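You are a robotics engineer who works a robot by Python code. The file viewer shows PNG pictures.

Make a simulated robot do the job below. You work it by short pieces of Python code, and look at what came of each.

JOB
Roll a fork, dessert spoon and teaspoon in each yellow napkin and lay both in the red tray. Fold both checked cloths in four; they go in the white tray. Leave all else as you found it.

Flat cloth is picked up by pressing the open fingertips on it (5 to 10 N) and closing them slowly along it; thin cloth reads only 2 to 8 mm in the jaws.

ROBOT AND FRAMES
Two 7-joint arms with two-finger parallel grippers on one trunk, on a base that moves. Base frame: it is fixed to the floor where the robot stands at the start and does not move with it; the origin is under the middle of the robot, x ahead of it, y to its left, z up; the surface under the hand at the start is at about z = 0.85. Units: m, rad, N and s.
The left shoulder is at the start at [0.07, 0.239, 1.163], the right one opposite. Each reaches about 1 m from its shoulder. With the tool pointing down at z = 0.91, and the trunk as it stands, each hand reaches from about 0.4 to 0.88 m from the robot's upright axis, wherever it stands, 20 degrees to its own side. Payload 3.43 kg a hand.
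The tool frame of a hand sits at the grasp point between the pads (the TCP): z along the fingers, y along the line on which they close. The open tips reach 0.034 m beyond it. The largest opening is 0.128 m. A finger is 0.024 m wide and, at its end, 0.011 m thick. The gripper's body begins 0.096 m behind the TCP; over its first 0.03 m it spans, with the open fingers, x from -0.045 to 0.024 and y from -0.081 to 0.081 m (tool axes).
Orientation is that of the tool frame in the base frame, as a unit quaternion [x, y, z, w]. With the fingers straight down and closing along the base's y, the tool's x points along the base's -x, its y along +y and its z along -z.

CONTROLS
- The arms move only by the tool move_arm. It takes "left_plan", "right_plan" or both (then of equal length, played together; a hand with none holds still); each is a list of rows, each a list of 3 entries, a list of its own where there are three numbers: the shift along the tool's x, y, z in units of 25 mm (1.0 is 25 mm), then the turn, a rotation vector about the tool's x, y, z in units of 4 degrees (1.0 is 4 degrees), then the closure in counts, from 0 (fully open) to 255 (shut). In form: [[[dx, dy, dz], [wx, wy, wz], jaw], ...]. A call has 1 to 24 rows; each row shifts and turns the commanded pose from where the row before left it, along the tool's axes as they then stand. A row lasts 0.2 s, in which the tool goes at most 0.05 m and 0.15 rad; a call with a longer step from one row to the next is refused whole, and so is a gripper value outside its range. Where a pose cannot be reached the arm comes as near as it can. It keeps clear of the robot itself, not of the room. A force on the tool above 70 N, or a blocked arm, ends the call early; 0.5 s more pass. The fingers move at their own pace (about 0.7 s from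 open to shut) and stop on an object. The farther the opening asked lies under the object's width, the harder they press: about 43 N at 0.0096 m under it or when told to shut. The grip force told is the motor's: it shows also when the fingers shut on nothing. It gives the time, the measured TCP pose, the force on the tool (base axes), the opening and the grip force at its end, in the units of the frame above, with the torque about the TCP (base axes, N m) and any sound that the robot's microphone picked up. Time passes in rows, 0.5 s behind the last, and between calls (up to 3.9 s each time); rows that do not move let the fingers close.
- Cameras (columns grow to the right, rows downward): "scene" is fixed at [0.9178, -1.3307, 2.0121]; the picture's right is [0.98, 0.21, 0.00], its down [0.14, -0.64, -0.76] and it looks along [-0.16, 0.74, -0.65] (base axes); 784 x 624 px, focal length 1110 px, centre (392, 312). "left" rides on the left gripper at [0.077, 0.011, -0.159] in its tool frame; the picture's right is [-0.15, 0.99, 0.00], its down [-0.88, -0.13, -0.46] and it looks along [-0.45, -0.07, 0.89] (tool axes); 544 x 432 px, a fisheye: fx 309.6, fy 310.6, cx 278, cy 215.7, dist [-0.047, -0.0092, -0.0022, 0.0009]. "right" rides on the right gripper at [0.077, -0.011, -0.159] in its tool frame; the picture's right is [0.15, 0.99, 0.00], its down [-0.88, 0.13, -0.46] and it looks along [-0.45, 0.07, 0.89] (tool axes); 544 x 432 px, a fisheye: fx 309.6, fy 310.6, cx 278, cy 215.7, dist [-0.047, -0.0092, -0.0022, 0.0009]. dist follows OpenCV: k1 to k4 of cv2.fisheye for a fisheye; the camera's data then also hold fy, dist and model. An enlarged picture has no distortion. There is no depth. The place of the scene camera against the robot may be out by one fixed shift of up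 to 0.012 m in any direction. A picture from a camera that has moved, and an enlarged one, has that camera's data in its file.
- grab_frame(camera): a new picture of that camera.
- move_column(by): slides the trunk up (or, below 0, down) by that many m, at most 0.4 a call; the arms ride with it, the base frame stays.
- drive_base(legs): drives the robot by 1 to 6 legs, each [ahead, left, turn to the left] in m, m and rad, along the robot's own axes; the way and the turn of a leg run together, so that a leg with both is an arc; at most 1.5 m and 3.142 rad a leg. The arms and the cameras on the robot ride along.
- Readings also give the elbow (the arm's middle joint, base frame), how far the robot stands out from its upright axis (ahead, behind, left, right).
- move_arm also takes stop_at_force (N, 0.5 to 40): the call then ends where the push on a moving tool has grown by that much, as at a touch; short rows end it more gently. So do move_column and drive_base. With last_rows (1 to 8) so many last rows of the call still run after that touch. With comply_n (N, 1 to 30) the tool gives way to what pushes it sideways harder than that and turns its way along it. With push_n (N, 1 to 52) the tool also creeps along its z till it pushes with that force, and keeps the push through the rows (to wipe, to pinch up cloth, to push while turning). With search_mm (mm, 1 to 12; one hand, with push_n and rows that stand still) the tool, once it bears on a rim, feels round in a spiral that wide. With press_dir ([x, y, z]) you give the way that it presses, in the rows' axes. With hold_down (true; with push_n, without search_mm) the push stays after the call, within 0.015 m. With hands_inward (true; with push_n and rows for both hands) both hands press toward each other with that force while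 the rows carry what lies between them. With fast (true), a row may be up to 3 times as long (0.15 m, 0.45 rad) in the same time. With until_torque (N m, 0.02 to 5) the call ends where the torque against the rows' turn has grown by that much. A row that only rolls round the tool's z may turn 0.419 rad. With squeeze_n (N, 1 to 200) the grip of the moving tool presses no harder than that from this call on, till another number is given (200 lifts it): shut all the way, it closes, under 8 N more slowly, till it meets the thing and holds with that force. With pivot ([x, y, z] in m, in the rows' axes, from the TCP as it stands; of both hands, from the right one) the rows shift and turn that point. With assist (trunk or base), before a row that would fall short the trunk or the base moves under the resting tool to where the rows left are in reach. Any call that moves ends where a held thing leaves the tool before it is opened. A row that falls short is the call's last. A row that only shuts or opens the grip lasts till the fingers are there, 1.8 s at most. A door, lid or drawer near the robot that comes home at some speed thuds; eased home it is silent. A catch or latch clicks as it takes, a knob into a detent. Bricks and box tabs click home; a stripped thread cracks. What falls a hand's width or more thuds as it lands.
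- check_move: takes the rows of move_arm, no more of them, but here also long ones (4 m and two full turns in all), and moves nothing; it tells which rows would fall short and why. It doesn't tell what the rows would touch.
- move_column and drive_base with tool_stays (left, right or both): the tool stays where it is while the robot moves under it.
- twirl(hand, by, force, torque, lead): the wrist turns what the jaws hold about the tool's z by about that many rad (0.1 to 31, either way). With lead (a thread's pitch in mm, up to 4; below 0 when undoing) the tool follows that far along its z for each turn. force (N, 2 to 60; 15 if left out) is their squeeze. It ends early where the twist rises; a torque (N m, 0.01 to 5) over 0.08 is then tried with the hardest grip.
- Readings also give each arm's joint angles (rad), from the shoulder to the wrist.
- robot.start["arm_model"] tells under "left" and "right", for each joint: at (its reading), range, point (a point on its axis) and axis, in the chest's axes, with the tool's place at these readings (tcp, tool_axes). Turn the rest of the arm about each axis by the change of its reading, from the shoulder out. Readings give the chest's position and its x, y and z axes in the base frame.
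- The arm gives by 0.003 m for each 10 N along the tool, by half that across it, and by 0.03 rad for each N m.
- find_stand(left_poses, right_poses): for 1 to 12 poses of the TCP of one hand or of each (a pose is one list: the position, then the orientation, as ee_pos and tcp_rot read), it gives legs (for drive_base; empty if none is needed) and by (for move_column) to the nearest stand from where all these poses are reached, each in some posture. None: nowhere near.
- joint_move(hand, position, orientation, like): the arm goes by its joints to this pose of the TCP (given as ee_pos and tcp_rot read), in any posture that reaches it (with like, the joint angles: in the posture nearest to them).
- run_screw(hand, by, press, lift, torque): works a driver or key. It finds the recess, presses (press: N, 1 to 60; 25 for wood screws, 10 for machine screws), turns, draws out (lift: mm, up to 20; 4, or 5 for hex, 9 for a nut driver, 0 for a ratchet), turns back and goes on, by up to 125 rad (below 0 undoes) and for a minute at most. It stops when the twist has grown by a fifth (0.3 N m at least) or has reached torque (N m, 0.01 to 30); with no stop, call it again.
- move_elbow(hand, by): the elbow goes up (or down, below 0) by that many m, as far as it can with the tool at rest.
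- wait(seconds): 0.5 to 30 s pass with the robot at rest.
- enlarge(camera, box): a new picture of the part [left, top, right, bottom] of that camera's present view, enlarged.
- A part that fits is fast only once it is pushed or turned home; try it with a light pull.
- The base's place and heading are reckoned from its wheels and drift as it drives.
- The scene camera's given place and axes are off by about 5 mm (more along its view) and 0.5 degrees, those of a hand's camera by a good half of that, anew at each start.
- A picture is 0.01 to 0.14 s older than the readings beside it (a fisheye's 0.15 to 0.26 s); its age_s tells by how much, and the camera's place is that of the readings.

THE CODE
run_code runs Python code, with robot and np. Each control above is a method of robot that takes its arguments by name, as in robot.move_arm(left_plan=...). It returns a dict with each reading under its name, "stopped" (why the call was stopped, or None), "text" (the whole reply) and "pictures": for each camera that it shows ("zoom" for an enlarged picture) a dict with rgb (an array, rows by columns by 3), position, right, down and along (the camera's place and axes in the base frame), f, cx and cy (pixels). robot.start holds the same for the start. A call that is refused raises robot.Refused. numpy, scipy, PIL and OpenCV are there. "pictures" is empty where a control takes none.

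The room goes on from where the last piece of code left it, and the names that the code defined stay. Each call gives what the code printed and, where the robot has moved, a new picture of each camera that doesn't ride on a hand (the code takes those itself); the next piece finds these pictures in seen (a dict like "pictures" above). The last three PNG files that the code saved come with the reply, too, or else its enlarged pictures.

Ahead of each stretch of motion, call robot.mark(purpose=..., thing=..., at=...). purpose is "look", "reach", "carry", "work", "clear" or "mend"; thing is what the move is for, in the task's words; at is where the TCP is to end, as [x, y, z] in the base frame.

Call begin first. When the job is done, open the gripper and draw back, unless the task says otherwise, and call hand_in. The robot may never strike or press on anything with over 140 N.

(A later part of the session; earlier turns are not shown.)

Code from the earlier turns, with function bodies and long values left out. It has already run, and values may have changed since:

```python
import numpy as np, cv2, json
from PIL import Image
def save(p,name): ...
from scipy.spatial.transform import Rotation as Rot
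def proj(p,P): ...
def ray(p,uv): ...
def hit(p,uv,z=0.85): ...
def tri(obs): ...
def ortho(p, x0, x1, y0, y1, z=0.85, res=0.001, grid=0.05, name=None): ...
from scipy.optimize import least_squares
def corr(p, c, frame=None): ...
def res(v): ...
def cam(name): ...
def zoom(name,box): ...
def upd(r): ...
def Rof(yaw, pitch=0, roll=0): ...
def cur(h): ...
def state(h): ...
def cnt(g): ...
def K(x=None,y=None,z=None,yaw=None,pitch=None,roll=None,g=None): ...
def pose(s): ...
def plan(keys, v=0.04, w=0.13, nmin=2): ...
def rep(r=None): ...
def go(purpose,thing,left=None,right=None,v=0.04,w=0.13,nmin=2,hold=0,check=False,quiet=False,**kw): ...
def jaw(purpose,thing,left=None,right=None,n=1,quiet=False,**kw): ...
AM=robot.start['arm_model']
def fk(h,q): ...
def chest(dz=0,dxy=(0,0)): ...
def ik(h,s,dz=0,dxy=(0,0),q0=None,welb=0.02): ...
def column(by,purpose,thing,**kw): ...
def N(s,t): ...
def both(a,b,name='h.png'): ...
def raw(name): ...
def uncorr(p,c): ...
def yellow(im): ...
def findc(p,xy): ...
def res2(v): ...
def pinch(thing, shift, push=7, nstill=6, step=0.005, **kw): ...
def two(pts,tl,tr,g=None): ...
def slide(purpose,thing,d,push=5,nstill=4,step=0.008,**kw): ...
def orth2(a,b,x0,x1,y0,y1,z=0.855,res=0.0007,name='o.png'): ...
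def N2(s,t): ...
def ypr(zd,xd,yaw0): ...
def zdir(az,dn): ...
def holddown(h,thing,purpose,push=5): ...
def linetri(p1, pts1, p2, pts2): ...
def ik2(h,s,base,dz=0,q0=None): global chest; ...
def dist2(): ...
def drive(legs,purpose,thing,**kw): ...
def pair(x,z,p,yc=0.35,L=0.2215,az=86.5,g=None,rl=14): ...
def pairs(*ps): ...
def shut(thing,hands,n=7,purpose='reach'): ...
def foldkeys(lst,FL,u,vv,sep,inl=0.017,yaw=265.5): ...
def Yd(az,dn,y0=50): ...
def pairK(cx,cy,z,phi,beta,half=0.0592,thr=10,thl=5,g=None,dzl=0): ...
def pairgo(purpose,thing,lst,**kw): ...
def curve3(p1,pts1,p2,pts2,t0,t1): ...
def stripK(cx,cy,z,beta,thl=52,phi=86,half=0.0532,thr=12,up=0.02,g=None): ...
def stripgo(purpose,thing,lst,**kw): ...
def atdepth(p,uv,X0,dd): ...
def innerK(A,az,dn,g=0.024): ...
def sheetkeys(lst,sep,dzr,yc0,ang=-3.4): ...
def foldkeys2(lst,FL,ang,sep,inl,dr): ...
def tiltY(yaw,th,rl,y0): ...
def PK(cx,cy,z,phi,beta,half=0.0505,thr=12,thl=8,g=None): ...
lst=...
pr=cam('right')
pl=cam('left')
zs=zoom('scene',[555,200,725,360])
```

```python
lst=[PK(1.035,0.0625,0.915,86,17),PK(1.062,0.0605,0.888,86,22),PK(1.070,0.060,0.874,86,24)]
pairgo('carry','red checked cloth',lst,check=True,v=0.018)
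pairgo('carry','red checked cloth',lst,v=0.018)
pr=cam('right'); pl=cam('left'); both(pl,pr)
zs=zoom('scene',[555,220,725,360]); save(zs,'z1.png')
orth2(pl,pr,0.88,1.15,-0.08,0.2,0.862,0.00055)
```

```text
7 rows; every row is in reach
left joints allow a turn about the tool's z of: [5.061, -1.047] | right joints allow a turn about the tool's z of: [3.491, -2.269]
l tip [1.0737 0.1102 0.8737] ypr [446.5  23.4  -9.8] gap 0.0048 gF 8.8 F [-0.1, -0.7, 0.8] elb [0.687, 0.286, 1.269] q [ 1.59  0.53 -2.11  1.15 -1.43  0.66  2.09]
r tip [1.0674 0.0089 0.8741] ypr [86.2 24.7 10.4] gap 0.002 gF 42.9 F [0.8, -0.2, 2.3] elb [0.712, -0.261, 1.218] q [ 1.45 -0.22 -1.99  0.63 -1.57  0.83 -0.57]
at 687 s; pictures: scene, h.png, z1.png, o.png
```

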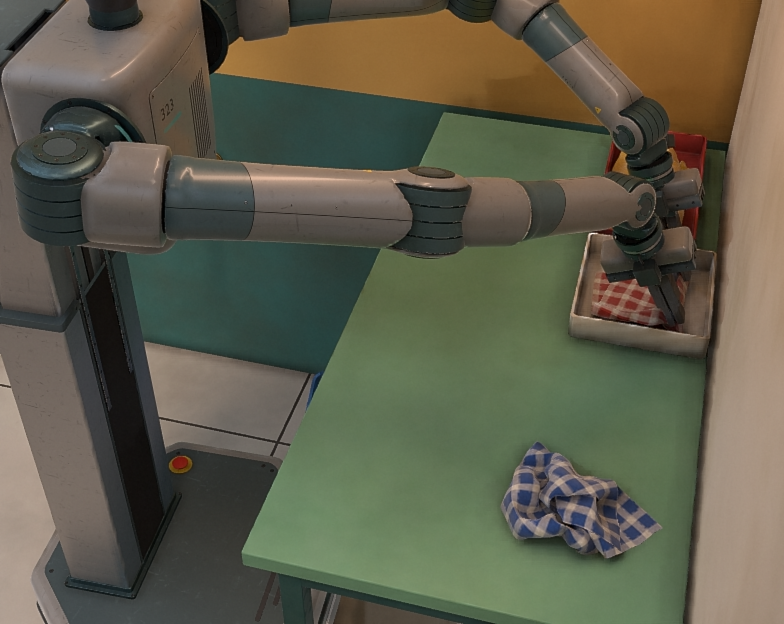

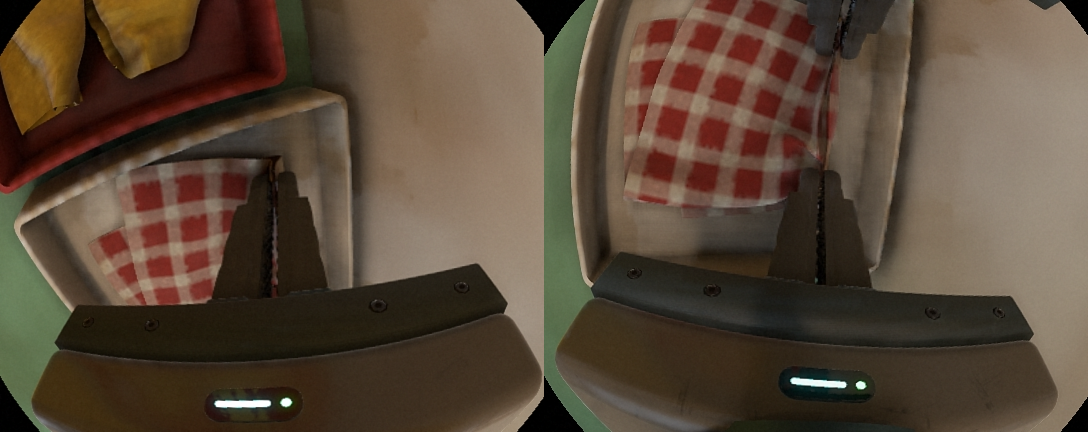

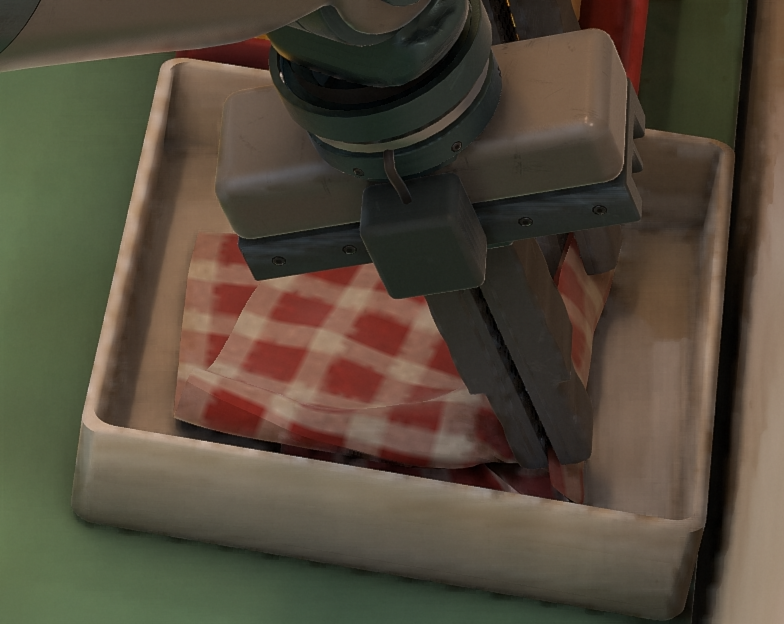

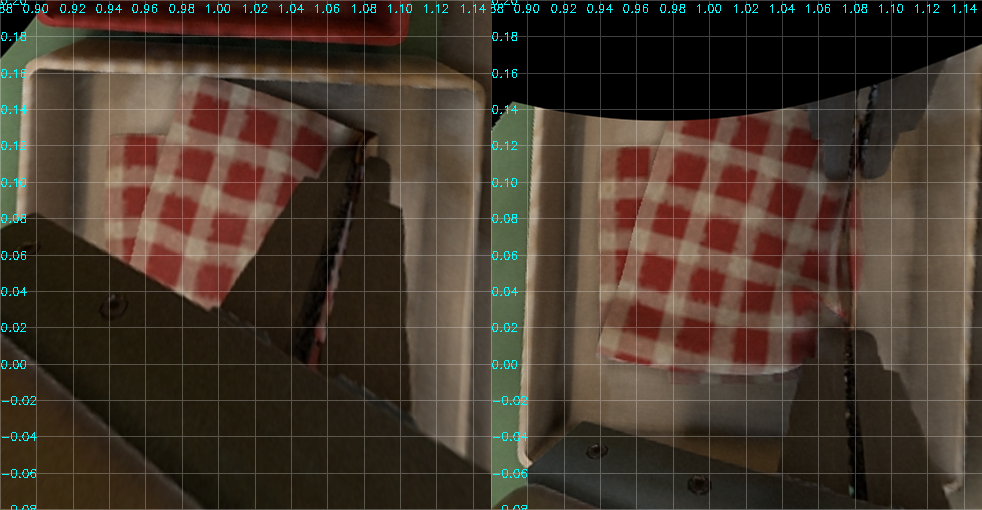

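```python
lst=[PK(1.076,0.057,0.866,86,27),PK(1.088,0.052,0.864,86,31)]
pairgo('carry','red checked cloth',lst,check=True,v=0.008)
pairgo('carry','red checked cloth',lst,v=0.008,stop_at_force=6)
pr=cam('right'); pl=cam('left'); both(pl,pr)
zs=zoom('scene',[555,220,725,360]); save(zs,'z1.png')
orth2(pl,pr,0.88,1.15,-0.08,0.2,0.862,0.00055)
```

```text
3 rows; every row is in reach
left joints allow a turn about the tool's z of: [5.236, -0.698] | right joints allow a turn about the tool's z of: [3.491, -2.443]
l tip [1.0913 0.1023 0.8663] ypr [446.4  30.7  -9.8] gap 0.0049 gF 9.7 F [-1.2, 0.1, 4.6] elb [0.689, 0.283, 1.264] q [ 1.58  0.52 -2.16  1.18 -1.61  0.5   2.26]
r tip [1.0837 0.003  0.8659] ypr [86.4 31.8 10.1] gap 0.002 gF 43.2 F [-0.2, -0.7, 5.1] elb [0.714, -0.268, 1.215] q [ 1.46 -0.21 -2.08  0.7  -1.71  0.72 -0.4 ]
at 688 s; pictures: scene, h.png, z1.png, o.png
```

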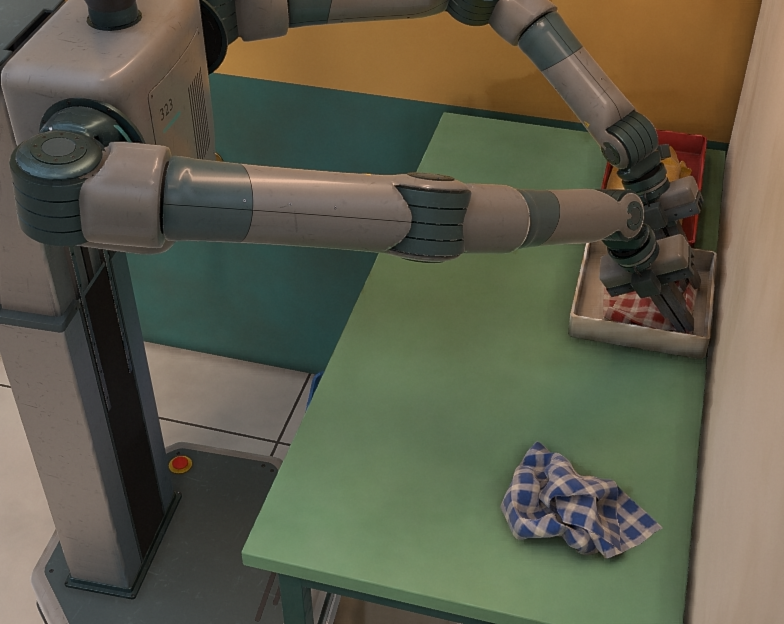

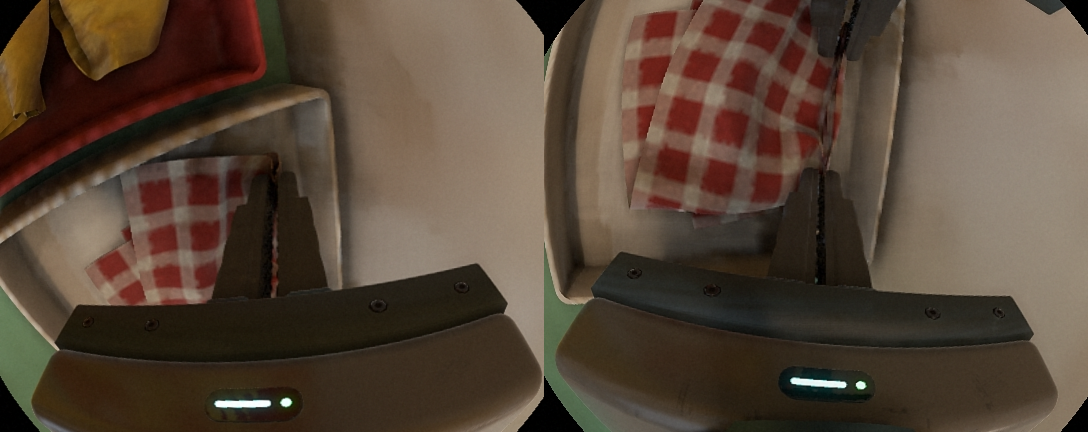

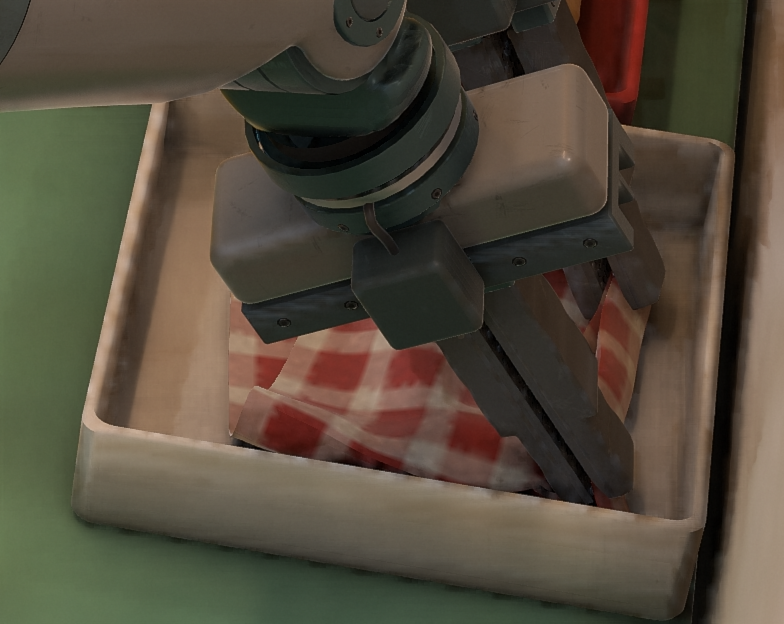

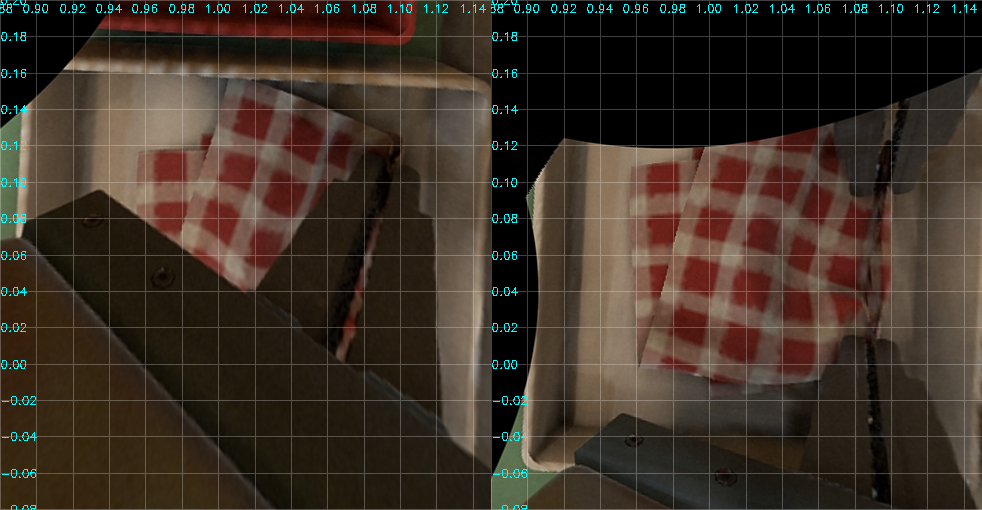

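```python
lst=[PK(1.07,0.055,0.91,86,26),PK(1.0,0.055,1.03,86,12),PK(0.88,-0.02,1.10,75,0)]
pairgo('mend','red checked cloth',lst,v=0.04,quiet=True)
go('mend','red checked cloth',right=[K(g=0.02)],nmin=2,quiet=True)
s=state('right'); print(np.round(s,3),np.round(state('left'),3))
Rr=[K(0.86,-0.085,1.14,76,0,16,0.028),K(0.83,-0.21,1.14,84,0,42,0.03),K(0.80,-0.27,1.14,90,0,72,0.03)]
L=[K(0.893,0.03,1.11,430,0,-6),K(0.85,-0.02,1.19,355,0,-2),K(0.80,-0.07,1.25,275,0,0)]
go('mend','red checked cloth',left=L,right=Rr,check=True)
go('mend','red checked cloth',left=L,right=Rr,hold=3)
zs=zoom('scene',[420,100,600,280]); save(zs,'z1.png')
zr=zoom('right',[200,0,380,180]); zl=zoom('left',[205,80,345,220]); both(zl,zr)
```

```text
[ 8.6700e-01 -7.0000e-02  1.0990e+00  7.4519e+01  2.8500e+00  1.1253e+01
  2.0000e-02] [ 8.93000e-01  2.90000e-02  1.09800e+00  4.35104e+02 -2.13100e+00
 -8.14600e+00  0.00000e+00]
24 rows; every row is in reach
left joints allow a turn about the tool's z of: [2.793, -3.84] | right joints allow a turn about the tool's z of: [5.061, -2.094]
l tip [ 0.7993 -0.0704  1.2496] ypr [ 2.749e+02 -1.000e-01  4.000e-01] gap 0.0043 gF 7.8 F [-0.3, -0.1, 0.1] elb [0.667, 0.236, 1.458] q [ 2.03  0.42 -1.56  1.66 -1.14  1.73 -0.22]
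r tip [ 0.7995 -0.2702  1.1389] ypr [89.5  0.6 72.2] gap 0.0309 gF 0.1 F [0.5, -0.8, 1.8] elb [0.536, -0.745, 1.215] q [ 1.26  1.06 -1.3   1.88 -0.61  0.83 -1.22]
at 701 s; pictures: scene, z1.png, h.png
```

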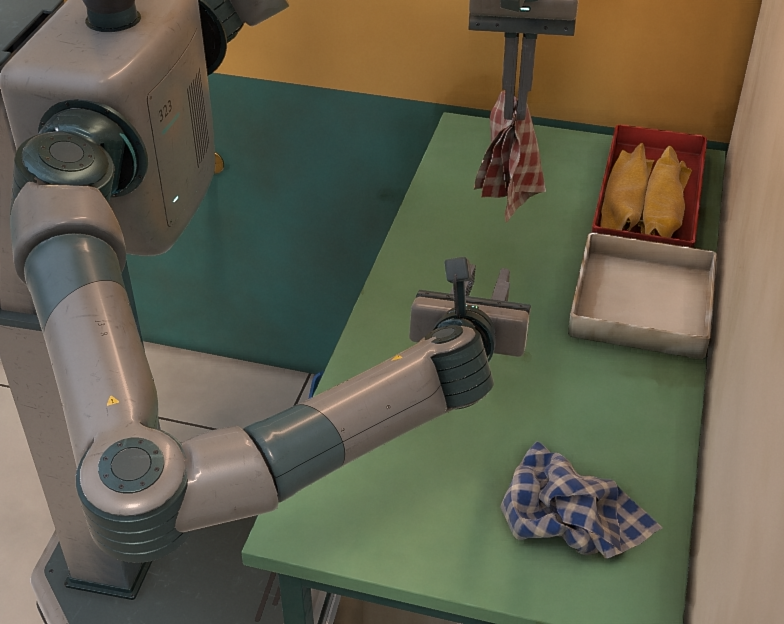

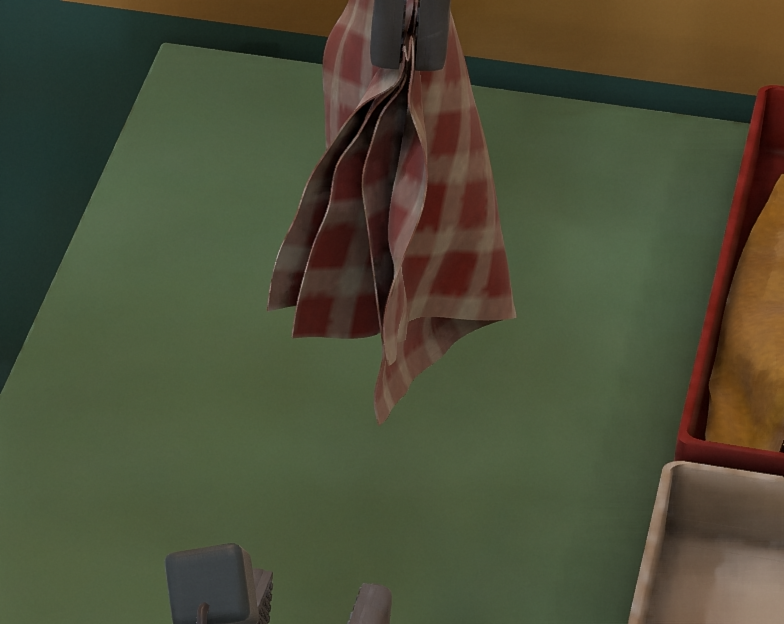

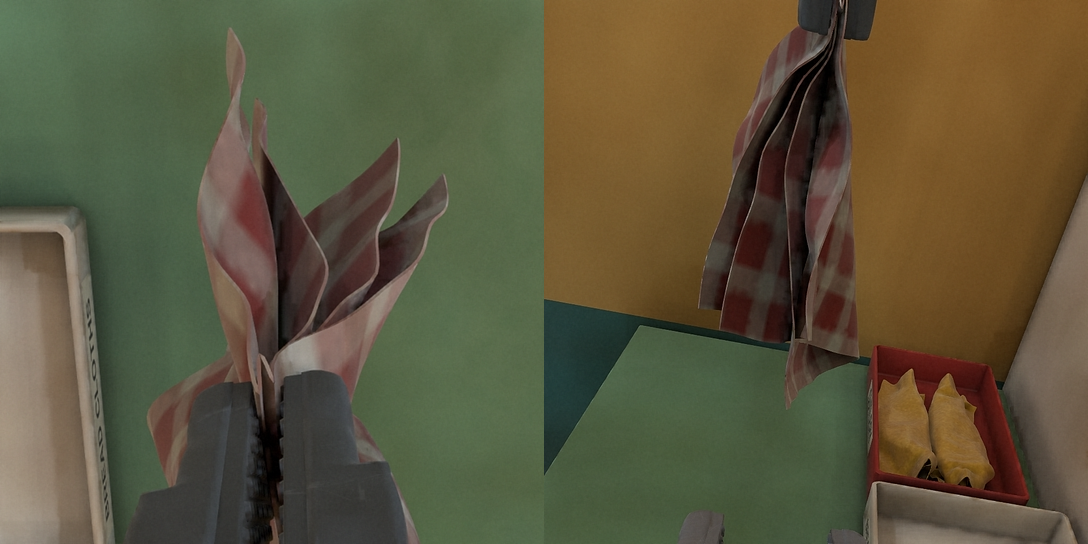

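```python
import inspect
print(state('left')); print(state('right'))
```

```text
[ 7.99341597e-01 -7.03619016e-02  1.24960088e+00  2.74944256e+02
 -9.84210608e-02  4.01239524e-01  0.00000000e+00]
[ 7.99516597e-01 -2.70224905e-01  1.13891542e+00  8.95307793e+01
  6.43283724e-01  7.22148686e+01  3.00000000e-02]
at 701 s; pictures: none, as the robot has not moved
```

```python
ps=cam('scene'); pl=cam('left'); pr=cam('right')
save(ps,'s.png'); both(pl,pr,'h.png')
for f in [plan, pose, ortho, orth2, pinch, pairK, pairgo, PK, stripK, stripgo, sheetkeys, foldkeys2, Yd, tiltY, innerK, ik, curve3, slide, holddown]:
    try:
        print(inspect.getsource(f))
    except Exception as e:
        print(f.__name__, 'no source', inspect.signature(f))
```

```text
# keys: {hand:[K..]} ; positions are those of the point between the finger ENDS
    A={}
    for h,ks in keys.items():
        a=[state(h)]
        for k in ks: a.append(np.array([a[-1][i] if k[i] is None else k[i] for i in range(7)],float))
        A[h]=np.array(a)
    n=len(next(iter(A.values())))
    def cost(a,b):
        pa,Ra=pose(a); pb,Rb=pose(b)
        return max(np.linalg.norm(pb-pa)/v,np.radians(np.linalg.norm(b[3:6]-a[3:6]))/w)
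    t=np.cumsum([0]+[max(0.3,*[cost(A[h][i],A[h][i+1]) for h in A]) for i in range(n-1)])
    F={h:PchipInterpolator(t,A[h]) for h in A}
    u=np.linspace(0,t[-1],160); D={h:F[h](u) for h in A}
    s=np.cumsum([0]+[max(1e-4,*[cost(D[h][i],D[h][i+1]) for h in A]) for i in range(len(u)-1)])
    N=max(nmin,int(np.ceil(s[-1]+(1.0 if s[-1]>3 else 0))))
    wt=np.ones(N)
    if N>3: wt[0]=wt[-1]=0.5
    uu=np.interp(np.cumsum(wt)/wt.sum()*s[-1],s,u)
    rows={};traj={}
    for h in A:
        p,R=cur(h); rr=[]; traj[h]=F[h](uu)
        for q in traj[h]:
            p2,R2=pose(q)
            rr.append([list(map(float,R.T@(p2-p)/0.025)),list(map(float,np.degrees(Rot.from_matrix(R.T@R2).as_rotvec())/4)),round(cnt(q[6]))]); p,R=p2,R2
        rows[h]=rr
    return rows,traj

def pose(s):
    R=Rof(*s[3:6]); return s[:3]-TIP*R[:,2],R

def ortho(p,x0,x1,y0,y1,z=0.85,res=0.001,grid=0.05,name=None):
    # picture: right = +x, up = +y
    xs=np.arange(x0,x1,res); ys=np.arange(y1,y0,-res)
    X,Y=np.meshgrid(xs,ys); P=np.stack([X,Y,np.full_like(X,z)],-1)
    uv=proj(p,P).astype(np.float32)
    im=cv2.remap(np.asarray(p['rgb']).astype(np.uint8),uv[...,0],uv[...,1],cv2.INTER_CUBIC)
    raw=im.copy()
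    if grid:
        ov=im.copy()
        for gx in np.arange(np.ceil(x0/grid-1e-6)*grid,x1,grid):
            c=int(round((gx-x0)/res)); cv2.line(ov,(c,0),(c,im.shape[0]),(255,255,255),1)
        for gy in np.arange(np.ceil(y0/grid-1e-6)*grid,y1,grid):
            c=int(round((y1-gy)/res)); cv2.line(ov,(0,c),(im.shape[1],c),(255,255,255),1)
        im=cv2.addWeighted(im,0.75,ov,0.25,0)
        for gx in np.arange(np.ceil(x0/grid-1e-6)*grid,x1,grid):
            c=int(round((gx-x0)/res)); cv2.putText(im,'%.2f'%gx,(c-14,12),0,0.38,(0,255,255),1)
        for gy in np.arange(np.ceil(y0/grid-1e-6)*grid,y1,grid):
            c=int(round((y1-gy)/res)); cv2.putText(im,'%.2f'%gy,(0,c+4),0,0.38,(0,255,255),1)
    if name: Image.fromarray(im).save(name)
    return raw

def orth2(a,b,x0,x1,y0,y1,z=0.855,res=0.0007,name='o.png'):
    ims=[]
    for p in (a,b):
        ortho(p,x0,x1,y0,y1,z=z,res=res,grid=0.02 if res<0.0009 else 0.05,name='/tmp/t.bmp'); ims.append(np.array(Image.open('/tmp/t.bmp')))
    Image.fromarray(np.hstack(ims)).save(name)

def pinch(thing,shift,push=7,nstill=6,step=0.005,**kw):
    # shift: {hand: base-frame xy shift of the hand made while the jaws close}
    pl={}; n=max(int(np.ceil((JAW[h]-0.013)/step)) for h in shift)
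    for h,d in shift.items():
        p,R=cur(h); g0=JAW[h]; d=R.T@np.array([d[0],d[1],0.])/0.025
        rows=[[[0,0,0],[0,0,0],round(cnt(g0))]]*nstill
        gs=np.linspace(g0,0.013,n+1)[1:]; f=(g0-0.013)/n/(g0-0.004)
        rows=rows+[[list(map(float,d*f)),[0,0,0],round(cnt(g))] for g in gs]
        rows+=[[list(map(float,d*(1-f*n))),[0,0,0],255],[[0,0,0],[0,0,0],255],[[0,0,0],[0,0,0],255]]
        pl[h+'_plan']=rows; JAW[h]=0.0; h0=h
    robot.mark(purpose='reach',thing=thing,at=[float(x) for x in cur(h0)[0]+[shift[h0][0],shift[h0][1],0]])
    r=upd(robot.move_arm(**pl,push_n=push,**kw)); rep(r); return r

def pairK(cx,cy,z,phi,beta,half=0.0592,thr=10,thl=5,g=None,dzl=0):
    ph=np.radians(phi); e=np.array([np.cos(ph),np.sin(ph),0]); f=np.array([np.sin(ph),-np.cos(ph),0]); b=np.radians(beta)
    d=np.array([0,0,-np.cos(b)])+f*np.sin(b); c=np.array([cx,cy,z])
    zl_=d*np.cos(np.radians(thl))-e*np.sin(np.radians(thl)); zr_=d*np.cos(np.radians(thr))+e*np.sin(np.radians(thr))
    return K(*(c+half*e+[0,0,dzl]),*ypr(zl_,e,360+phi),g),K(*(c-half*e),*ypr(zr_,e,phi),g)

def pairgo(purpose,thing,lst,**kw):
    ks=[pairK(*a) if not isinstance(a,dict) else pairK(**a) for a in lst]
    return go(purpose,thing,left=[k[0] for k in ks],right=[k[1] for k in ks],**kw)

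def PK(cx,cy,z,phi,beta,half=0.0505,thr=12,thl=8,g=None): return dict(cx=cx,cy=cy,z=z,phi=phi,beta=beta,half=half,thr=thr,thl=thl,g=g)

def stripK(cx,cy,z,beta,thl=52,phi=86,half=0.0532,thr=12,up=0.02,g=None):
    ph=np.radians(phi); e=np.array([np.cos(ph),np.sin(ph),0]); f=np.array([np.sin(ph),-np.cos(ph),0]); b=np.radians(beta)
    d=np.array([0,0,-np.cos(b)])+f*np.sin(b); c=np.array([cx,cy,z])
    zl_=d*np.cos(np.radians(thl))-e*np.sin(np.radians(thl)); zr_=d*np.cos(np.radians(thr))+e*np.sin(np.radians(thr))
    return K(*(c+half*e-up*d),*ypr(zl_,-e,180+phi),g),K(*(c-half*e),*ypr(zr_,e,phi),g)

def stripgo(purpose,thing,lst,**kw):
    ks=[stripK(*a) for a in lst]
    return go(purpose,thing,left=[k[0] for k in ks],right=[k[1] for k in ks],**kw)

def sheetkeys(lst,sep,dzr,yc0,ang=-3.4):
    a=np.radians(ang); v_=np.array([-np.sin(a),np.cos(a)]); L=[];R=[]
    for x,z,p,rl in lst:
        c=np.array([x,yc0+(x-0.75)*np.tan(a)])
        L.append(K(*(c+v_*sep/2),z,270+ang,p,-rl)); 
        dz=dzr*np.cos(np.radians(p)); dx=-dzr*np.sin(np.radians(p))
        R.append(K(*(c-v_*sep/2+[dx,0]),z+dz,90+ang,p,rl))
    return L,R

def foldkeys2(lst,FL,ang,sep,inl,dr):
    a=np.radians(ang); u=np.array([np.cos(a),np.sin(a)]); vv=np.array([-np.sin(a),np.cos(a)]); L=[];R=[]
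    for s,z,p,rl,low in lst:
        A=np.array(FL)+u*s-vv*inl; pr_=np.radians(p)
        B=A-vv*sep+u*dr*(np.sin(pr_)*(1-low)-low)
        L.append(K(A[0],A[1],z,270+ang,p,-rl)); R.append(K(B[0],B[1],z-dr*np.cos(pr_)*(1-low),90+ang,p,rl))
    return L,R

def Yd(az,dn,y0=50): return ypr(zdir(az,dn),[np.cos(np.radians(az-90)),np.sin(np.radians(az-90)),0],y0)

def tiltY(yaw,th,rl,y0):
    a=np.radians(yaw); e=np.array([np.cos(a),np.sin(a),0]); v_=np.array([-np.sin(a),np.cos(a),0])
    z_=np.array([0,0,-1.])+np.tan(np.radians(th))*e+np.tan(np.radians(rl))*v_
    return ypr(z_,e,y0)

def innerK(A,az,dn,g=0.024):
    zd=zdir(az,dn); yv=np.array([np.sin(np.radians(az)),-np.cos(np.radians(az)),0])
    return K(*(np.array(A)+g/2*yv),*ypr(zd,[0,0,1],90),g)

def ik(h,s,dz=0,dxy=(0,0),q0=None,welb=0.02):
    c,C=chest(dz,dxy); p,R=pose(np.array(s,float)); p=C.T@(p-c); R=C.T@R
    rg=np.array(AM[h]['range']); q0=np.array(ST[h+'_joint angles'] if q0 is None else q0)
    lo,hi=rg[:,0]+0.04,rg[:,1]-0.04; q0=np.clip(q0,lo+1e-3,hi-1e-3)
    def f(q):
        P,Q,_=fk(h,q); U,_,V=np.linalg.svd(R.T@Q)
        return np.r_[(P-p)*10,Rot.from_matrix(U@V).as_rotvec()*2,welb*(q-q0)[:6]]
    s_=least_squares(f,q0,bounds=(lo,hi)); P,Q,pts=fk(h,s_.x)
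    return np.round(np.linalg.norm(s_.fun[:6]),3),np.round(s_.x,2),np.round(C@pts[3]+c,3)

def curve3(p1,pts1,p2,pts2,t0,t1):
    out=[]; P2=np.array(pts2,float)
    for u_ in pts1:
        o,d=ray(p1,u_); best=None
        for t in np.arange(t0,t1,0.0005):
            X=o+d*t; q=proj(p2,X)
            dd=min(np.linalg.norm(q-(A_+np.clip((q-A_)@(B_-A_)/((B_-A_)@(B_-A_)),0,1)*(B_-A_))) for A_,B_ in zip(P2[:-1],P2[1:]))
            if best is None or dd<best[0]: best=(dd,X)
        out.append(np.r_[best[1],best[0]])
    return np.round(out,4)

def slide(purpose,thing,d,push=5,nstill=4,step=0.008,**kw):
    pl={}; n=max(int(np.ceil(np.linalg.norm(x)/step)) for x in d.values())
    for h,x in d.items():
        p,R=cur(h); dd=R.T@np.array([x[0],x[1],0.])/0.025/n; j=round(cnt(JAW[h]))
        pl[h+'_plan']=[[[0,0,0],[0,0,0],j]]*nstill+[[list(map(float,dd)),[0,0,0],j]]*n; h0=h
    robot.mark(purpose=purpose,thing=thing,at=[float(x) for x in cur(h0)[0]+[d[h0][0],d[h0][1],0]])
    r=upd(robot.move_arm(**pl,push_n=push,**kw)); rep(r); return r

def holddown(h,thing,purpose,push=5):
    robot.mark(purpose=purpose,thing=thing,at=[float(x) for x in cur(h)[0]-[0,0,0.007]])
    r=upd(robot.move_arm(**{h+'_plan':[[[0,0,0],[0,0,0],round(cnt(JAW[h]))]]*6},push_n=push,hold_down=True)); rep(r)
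at 701 s; pictures: s.png, h.png
```

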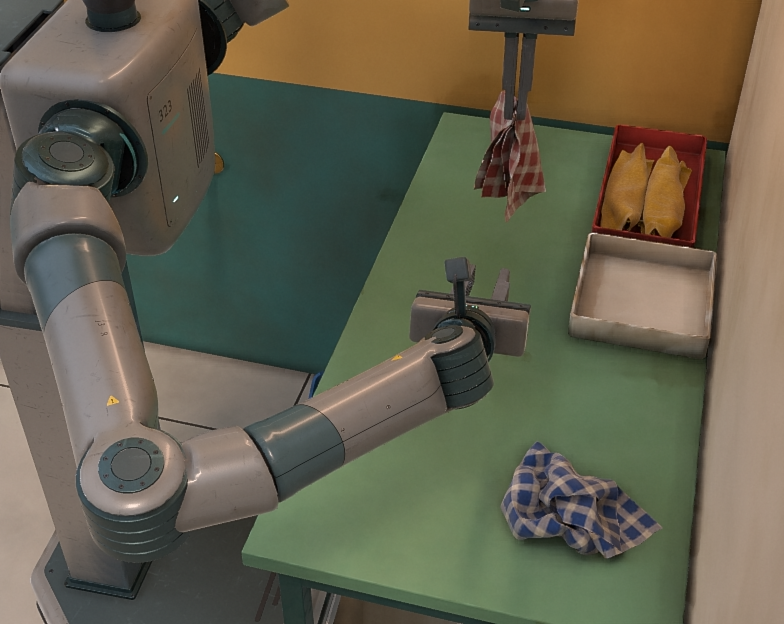

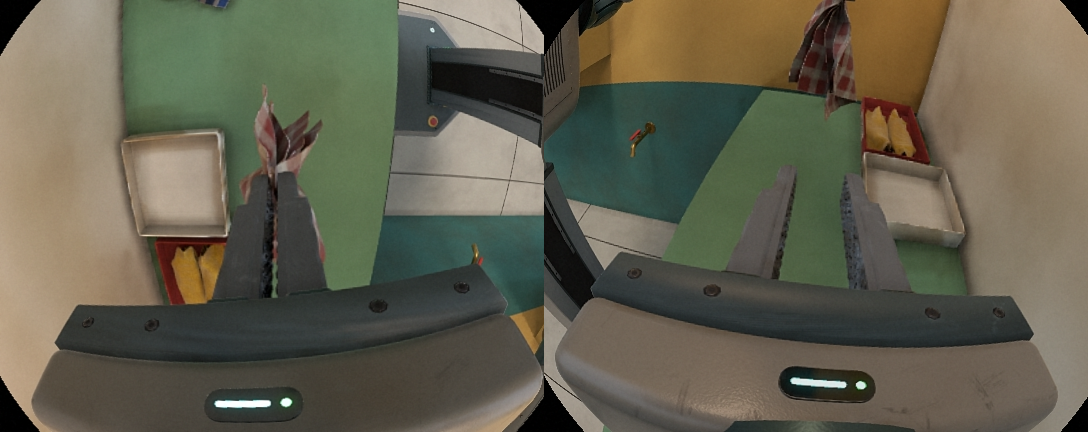

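```python
zs=zoom('scene',[440,80,590,230]); zl=zoom('left',[215,70,345,200]); zr=zoom('right',[215,0,345,130])
save(zs,'a.png'); save(zl,'b.png'); save(zr,'c.png')
print(zs['rgb'].shape, zl['rgb'].shape, zr['rgb'].shape)
```

```text
(624, 784, 3) (544, 544, 3) (544, 544, 3)
at 701 s; pictures: a.png, b.png, c.png
```

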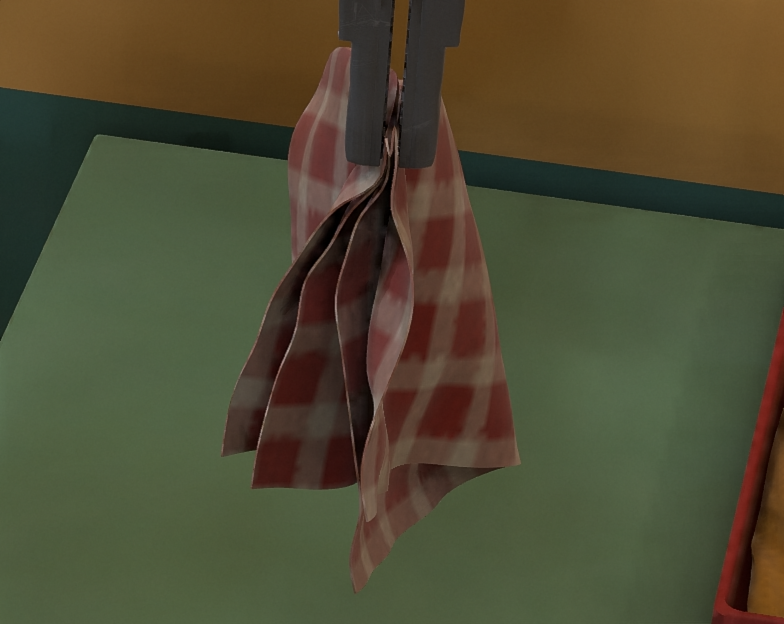

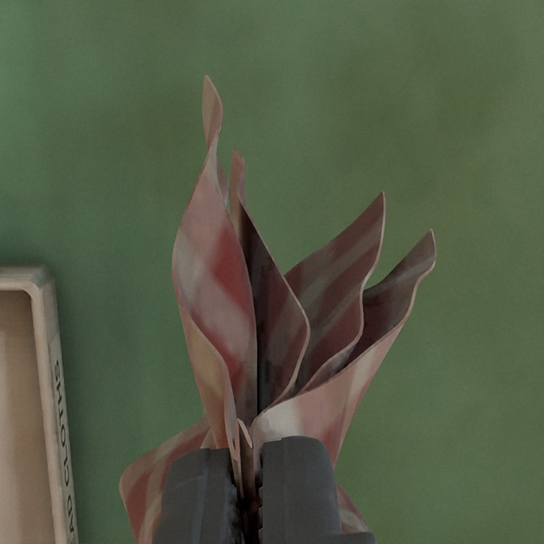

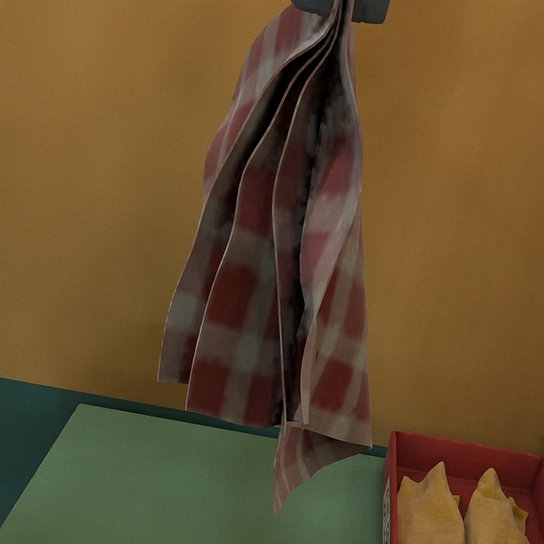

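```python
ANG=-3.4
U=np.array([np.cos(np.radians(ANG)),np.sin(np.radians(ANG)),0]); V=np.array([-U[1],U[0],0]); E0=np.array([0.565,-0.15,0])
def T(u,v,z): return E0+U*u+V*v+[0,0,z]
def ik2(h,s,base,q0,dz=0):
    Rb=Rot.from_euler('z',base[2],degrees=True).as_matrix(); c=np.array([base[0],base[1],1.278+dz])+Rb@[0.0075,0,0]
    p,R=pose(np.array(s,float)); p=Rb.T@(p-c); R=Rb.T@R
    rg=np.array(AM[h]['range']); lo,hi=rg[:,0]+0.05,rg[:,1]-0.05; q0=np.clip(q0,lo+1e-3,hi-1e-3)
    def f(q):
        P,Q,_=fk(h,q); U_,_,V_=np.linalg.svd(R.T@Q)
        return np.r_[(P-p)*10,Rot.from_matrix(U_@V_).as_rotvec()*2,0.02*(q-q0)[:6]]
    s_=least_squares(f,q0,bounds=(lo,hi),max_nfev=40); P,Q,pts=fk(h,s_.x)
    return np.linalg.norm(s_.fun[:6]),s_.x,np.vstack([pts[[1,3,5]],P])@Rb.T+c
def segd(A,B):
    t=np.linspace(0,1,8)[:,None]
    a=np.vstack([A[i]+(A[i+1]-A[i])*t for i in range(3)]); b=np.vstack([B[i]+(B[i+1]-B[i])*t for i in range(3)])
    return np.min(np.linalg.norm(a[:,None]-b[None],axis=2))
def sideK(v,z,tilt,rl,sep,u0,sg=1,g=None):
    # sheet hands side by side along U; sg=+1: left near, fold toward +V. tilt>0: fingers point along sg*V
    d=np.array([0,0,-np.cos(np.radians(tilt))])+sg*V*np.sin(np.radians(tilt)); r=np.radians(rl)
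    zn=d*np.cos(r)+U*np.sin(r); zf=d*np.cos(r)-U*np.sin(r)
    if sg>0: return K(*T(u0,v,z),*ypr(zn,U,357),g),K(*T(u0+sep,v,z),*ypr(zf,-U,177),g)
    return K(*T(u0+sep,v,z),*ypr(zf,-U,177),g),K(*T(u0,v,z),*ypr(zn,U,-3),g)
qL=np.array([2.03,0.415,-1.564,1.655,-1.138,1.726,-0.216]); qR=np.array([1.91,0.85,-1.63,1.8,-1.31,1.71,-1.0])
import time
def test(base,seq,dz=0,show=False):
    ql,qr=qL.copy(),qR.copy(); worst=0; dm=9
    for i,(l,r) in enumerate(seq):
        l=np.array([x if x is not None else 0 for x in l]); r=np.array([x if x is not None else 0 for x in r])
        if i==0:
            ql[6]=-0.216+np.radians(l[3]-base[2]-275); qr[6]=-0.8-np.radians(r[3]-base[2]-90)
        el,ql,Pl=ik2('left',l,base,ql,dz); er,qr,Pr=ik2('right',r,base,qr,dz); d=segd(Pl,Pr)
        worst=max(worst,el,er); dm=min(dm,d)
        if show: print(i,round(el,3),round(er,3),round(d,3),np.round(ql,2),np.round(qr,2),np.round(Pl[1],2),np.round(Pr[1],2))
    return round(worst,3),round(dm,3)
vo=0.30
seq=[sideK(vo-0.04,1.125,4,10,0.258,-0.01),sideK(vo-0.275,0.915,0,9,0.258,-0.01),sideK(vo-0.14,0.99,-14,9,0.258,-0.01),sideK(vo-0.03,0.872,-35,9,0.258,-0.01)]
t0=time.time()
for base in [(0.233,-0.147,40),(0.15,-0.147,40),(0.15,-0.05,30),(0.15,0.0,20),(0.15,0.05,10),(0.1,0.0,30),(0.2,-0.1,55)]:
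    print(base,test(base,seq,show=base==(0.15,-0.05,30)))
print(time.time()-t0)
```

```text
(0.233, -0.147, 40) (np.float64(0.001), np.float64(0.202))
(0.15, -0.147, 40) (np.float64(0.027), np.float64(0.231))
0 0.0 0.0 0.27 [ 1.89  0.14 -1.56  2.07 -1.45  1.49  1.34] [ 1.77  0.64 -1.62  1.42 -1.23  1.64 -1.77] [0.43 0.42 1.42] [ 0.76 -0.24  1.35]
1 0.055 0.0 0.206 [ 1.14 -0.35 -1.58  1.81 -2.1   1.77  1.5 ] [ 1.53  1.12 -1.79  1.78 -1.49  1.38 -1.92] [0.49 0.22 1.12] [ 0.71 -0.43  1.26]
2 0.0 0.0 0.269 [ 1.15  0.03 -1.28  2.08 -1.92  1.73  1.34] [ 1.65  0.69 -1.79  1.52 -1.38  1.67 -1.73] [0.45 0.38 1.12] [ 0.76 -0.26  1.3 ]
3 0.0 0.001 0.269 [ 0.78  0.42 -1.07  1.95 -1.85  1.38  0.73] [ 1.41  0.07 -1.93  0.62 -1.46  1.84 -1.96] [0.27 0.47 1.  ] [ 0.7  -0.01  1.2 ]
(0.15, -0.05, 30) (np.float64(0.055), np.float64(0.206))
(0.15, 0.0, 20) (np.float64(0.001), np.float64(0.199))
(0.15, 0.05, 10) (np.float64(0.038), np.float64(0.191))
(0.1, 0.0, 30) (np.float64(0.412), np.float64(0.233))
(0.2, -0.1, 55) (np.float64(0.547), np.float64(0.181))
1.1665143966674805
at 701 s; pictures: none, as the robot has not moved
```

```python
def mkseq(vo,sg=1,tl=-30): 
    return [sideK(vo-sg*0.04,1.125,4,10,0.258,-0.01,sg),sideK(vo-sg*0.275,0.915,0,9,0.258,-0.01,sg),sideK(vo-sg*0.14,0.99,-14,9,0.258,-0.01,sg),sideK(vo-sg*0.03,0.872,tl,9,0.258,-0.01,sg)]
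for hd in (0,10,20,30,40):
    print(hd,[(vo,tuple(map(float,test((0.233,-0.147,hd),mkseq(vo))))) for vo in (0.1,0.15,0.2,0.25,0.3,0.35)])
for hd in (0,-10,-20,-30):
    print(hd,[(vo,tuple(map(float,test((0.233,-0.147,hd),mkseq(vo,-1))))) for vo in (-0.1,-0.15,-0.2,-0.25,-0.3)])
def edgeseq(vc,beta,u=-0.005):
    c=T(u,vc,0.85); c0=T(u-0.05,vc,0.85)
    return [pairK(c0[0],c0[1],0.86,86.6,beta,0.06,10,8),pairK(c[0],c[1],0.85,86.6,beta,0.06,10,8)]
for base in [(0.233,-0.147,40),(0.233,-0.147,20),(0.233,-0.147,0),(0.1,-0.147,0),(0.1,-0.147,20),(0.0,-0.147,0),(0.0,0,0),(-0.1,0,0),(0.08,-0.27,40)]:
    print(base,[(b,tuple(map(float,test(base,edgeseq(0.2,b))))) for b in (30,45,60,75)])
```

```text
0 [(0.1, (0.328, 0.185)), (0.15, (0.383, 0.213)), (0.2, (0.543, 0.237)), (0.25, (0.7, 0.222)), (0.3, (1.0, 0.217)), (0.35, (1.304, 0.224))]
10 [(0.1, (0.068, 0.171)), (0.15, (0.121, 0.193)), (0.2, (0.268, 0.225)), (0.25, (0.365, 0.246)), (0.3, (0.529, 0.243)), (0.35, (0.826, 0.244))]
20 [(0.1, (0.385, 0.183)), (0.15, (0.08, 0.173)), (0.2, (0.002, 0.195)), (0.25, (0.088, 0.231)), (0.3, (0.127, 0.261)), (0.35, (0.407, 0.258))]
30 [(0.1, (0.682, 0.179)), (0.15, (0.387, 0.177)), (0.2, (0.083, 0.174)), (0.25, (0.0, 0.2)), (0.3, (0.001, 0.24)), (0.35, (0.093, 0.265))]
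40 [(0.1, (0.901, 0.171)), (0.15, (0.651, 0.17)), (0.2, (0.371, 0.171)), (0.25, (0.074, 0.172)), (0.3, (0.0, 0.202)), (0.35, (0.001, 0.244))]
0 [(-0.1, (0.475, 0.182)), (-0.15, (0.486, 0.207)), (-0.2, (0.629, 0.217)), (-0.25, (0.839, 0.19)), (-0.3, (1.139, 0.18))]
-10 [(-0.1, (0.218, 0.164)), (-0.15, (0.252, 0.188)), (-0.2, (0.357, 0.218)), (-0.25, (0.497, 0.239)), (-0.3, (0.647, 0.232))]
-20 [(-0.1, (0.36, 0.184)), (-0.15, (0.057, 0.172)), (-0.2, (0.094, 0.194)), (-0.25, (0.221, 0.227)), (-0.3, (0.297, 0.25))]
-30 [(-0.1, (0.683, 0.188)), (-0.15, (0.383, 0.183)), (-0.2, (0.078, 0.175)), (-0.25, (0.0, 0.198)), (-0.3, (0.018, 0.235))]
(0.233, -0.147, 40) [(30, (0.149, 0.123)), (45, (0.122, 0.131)), (60, (0.549, 0.126)), (75, (0.978, 0.123))]
(0.233, -0.147, 20) [(30, (0.551, 0.136)), (45, (0.511, 0.138)), (60, (0.75, 0.129)), (75, (1.206, 0.131))]
(0.233, -0.147, 0) [(30, (0.867, 0.158)), (45, (0.618, 0.147)), (60, (0.748, 0.133)), (75, (1.162, 0.136))]
(0.1, -0.147, 0) [(30, (0.255, 0.131)), (45, (0.311, 0.131)), (60, (0.134, 0.131)), (75, (0.564, 0.135))]
(0.1, -0.147, 20) [(30, (0.001, 0.131)), (45, (0.004, 0.131)), (60, (0.115, 0.13)), (75, (0.585, 0.116))]
(0.0, -0.147, 0) [(30, (0.001, 0.131)), (45, (0.003, 0.131)), (60, (0.001, 0.131)), (75, (0.242, 0.135))]
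(0.0, 0, 0) [(30, (0.001, 0.131)), (45, (0.292, 0.132)), (60, (0.219, 0.131)), (75, (0.459, 0.118))]
(-0.1, 0, 0) [(30, (0.001, 0.131)), (45, (0.106, 0.131)), (60, (0.261, 0.132)), (75, (0.484, 0.119))]
(0.08, -0.27, 40) [(30, (0.001, 0.131)), (45, (0.001, 0.131)), (60, (0.001, 0.131)), (75, (0.294, 0.122))]
at 701 s; pictures: none, as the robot has not moved
```

```python
def show(p,pts,name,sc=1):
    im=np.asarray(p['rgb']).astype(np.uint8).copy()
    for i,P in enumerate(pts):
        q=proj(p,P); cv2.circle(im,(int(q[0]),int(q[1])),4,(0,255,0),1); cv2.putText(im,str(i),(int(q[0])+5,int(q[1])),0,0.45,(0,255,255),1)
    Image.fromarray(im).save(name)
c1=tri([(zs,(370,521)),(zl,(207,75)),(zr,(305,424))]); print('c1',c1)
c2=tri([(zl,(240,195)),(zr,(284,427))]); print('c2',c2)
c2b=tri([(zl,(236,150)),(zr,(284,427))]); print('c2b',c2b)
c3=tri([(zs,(253,488)),(zl,(383,192)),(zr,(187,410))]); print('c3',c3)
c4=tri([(zs,(222,456)),(zl,(432,229)),(zr,(158,381))]); print('c4',c4)
f1=tri([(zs,(520,463)),(zr,(372,446))]); print('f1',f1)
lo=tri([(zs,(357,592)),(zr,(277,515))]); print('low',lo)
P=[c1[0],c2[0],c2b[0],c3[0],c4[0],f1[0],lo[0]]
show(zs,P,'a.png'); show(zl,P,'b.png'); show(zr,P,'c.png')
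```

```text
c1 (array([ 0.80896299, -0.13586177,  1.15127207]), [np.float64(0.0011143226859832807), np.float64(0.0008961235403895927), np.float64(0.0007949457453139006)])
c2 (array([ 0.80315317, -0.10730974,  1.13836203]), [np.float64(0.0005021643519636889), np.float64(0.0005021643519637915)])
c2b (array([ 0.80298706, -0.11837252,  1.14290379]), [np.float64(0.0002017424007121646), np.float64(0.00020174240071200634)])
c3 (array([ 0.76785874, -0.10593749,  1.13766362]), [np.float64(0.0010239832421491705), np.float64(0.0011516762505448639), np.float64(0.0009293264642590048)])
c4 (array([ 0.75611095, -0.09711676,  1.14272861]), [np.float64(0.001048675254222023), np.float64(0.0010993996571832445), np.float64(0.0009178229424361503)])
f1 (array([ 0.84923142, -0.02050769,  1.10000834]), [np.float64(0.0005879278454824079), np.float64(0.0005879278454823938)])
low (array([ 0.80582483, -0.12121711,  1.11136992]), [np.float64(0.0003069994389427348), np.float64(0.00030699943894277353)])
at 701 s; pictures: a.png, b.png, c.png
```

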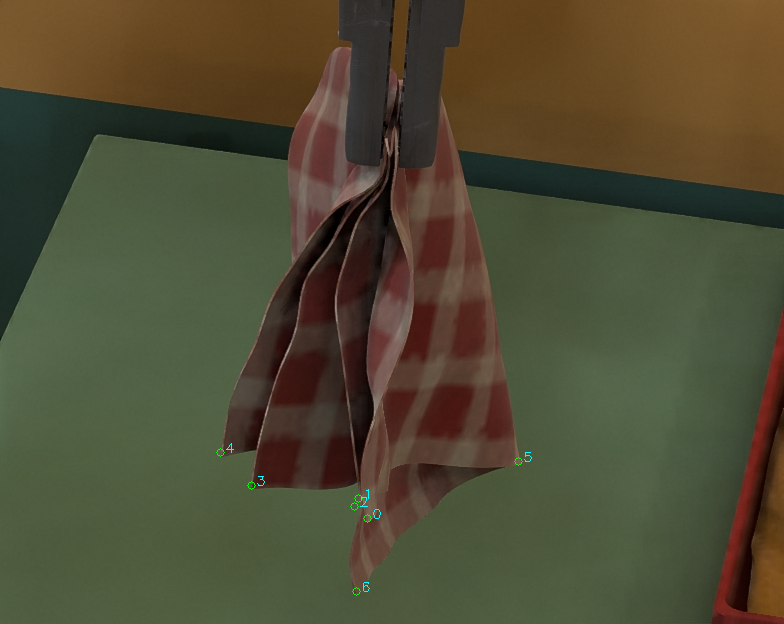

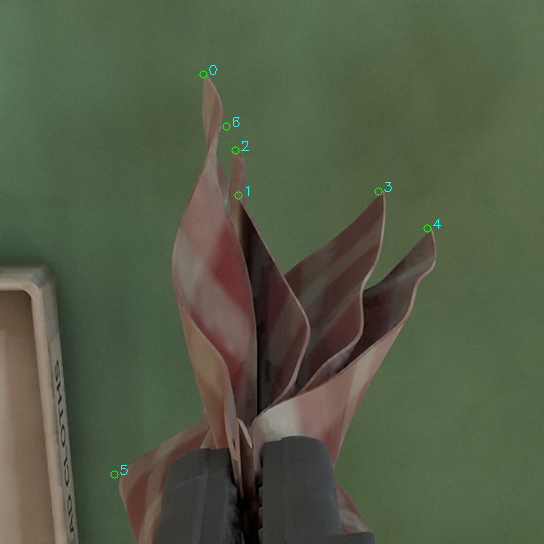

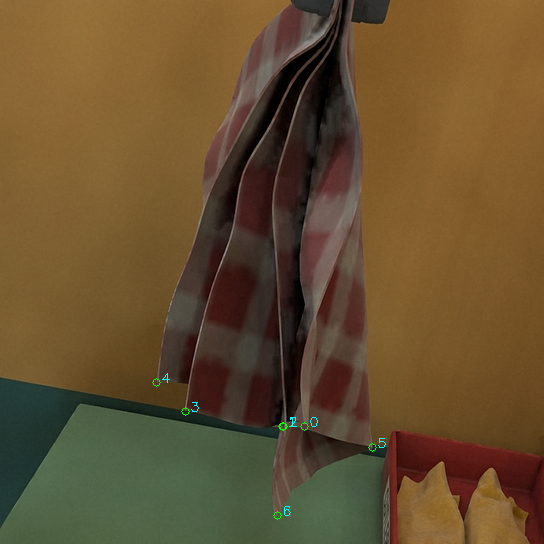

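```python
zd=zdir(90,18); Pg=np.array([0.8155,-0.1115,1.1555]); o_=ypr(zd,[0,0,1],90)
go('reach','red checked cloth',right=[K(*(Pg-zd*0.05),*o_,0.024),K(*Pg,*o_,0.024)],v=0.025)
zs=zoom('scene',[440,100,590,250]); zl=zoom('left',[205,50,355,200]); zr=zoom('right',[205,80,355,230])
save(zs,'a.png'); both(zl,zr,'b.png')
```

```text
right joints allow a turn about the tool's z of: [5.411, -2.443]
l tip [ 0.7994 -0.0695  1.2495] ypr [ 2.749e+02 -1.000e-01  4.000e-01] gap 0.0043 gF 7.3 F [0.0, -0.2, -0.1] elb [0.667, 0.236, 1.457] q [ 2.03  0.42 -1.56  1.65 -1.14  1.73 -0.22]
r tip [ 0.8155 -0.111   1.1563] ypr [90.3 -0.4 72.3] gap 0.0249 gF 0.1 F [-0.7, -1.5, 1.7] elb [0.637, -0.658, 1.23] q [ 1.42  0.76 -1.45  1.89 -0.8   0.56 -0.94]
at 704 s; pictures: scene, a.png, b.png
```

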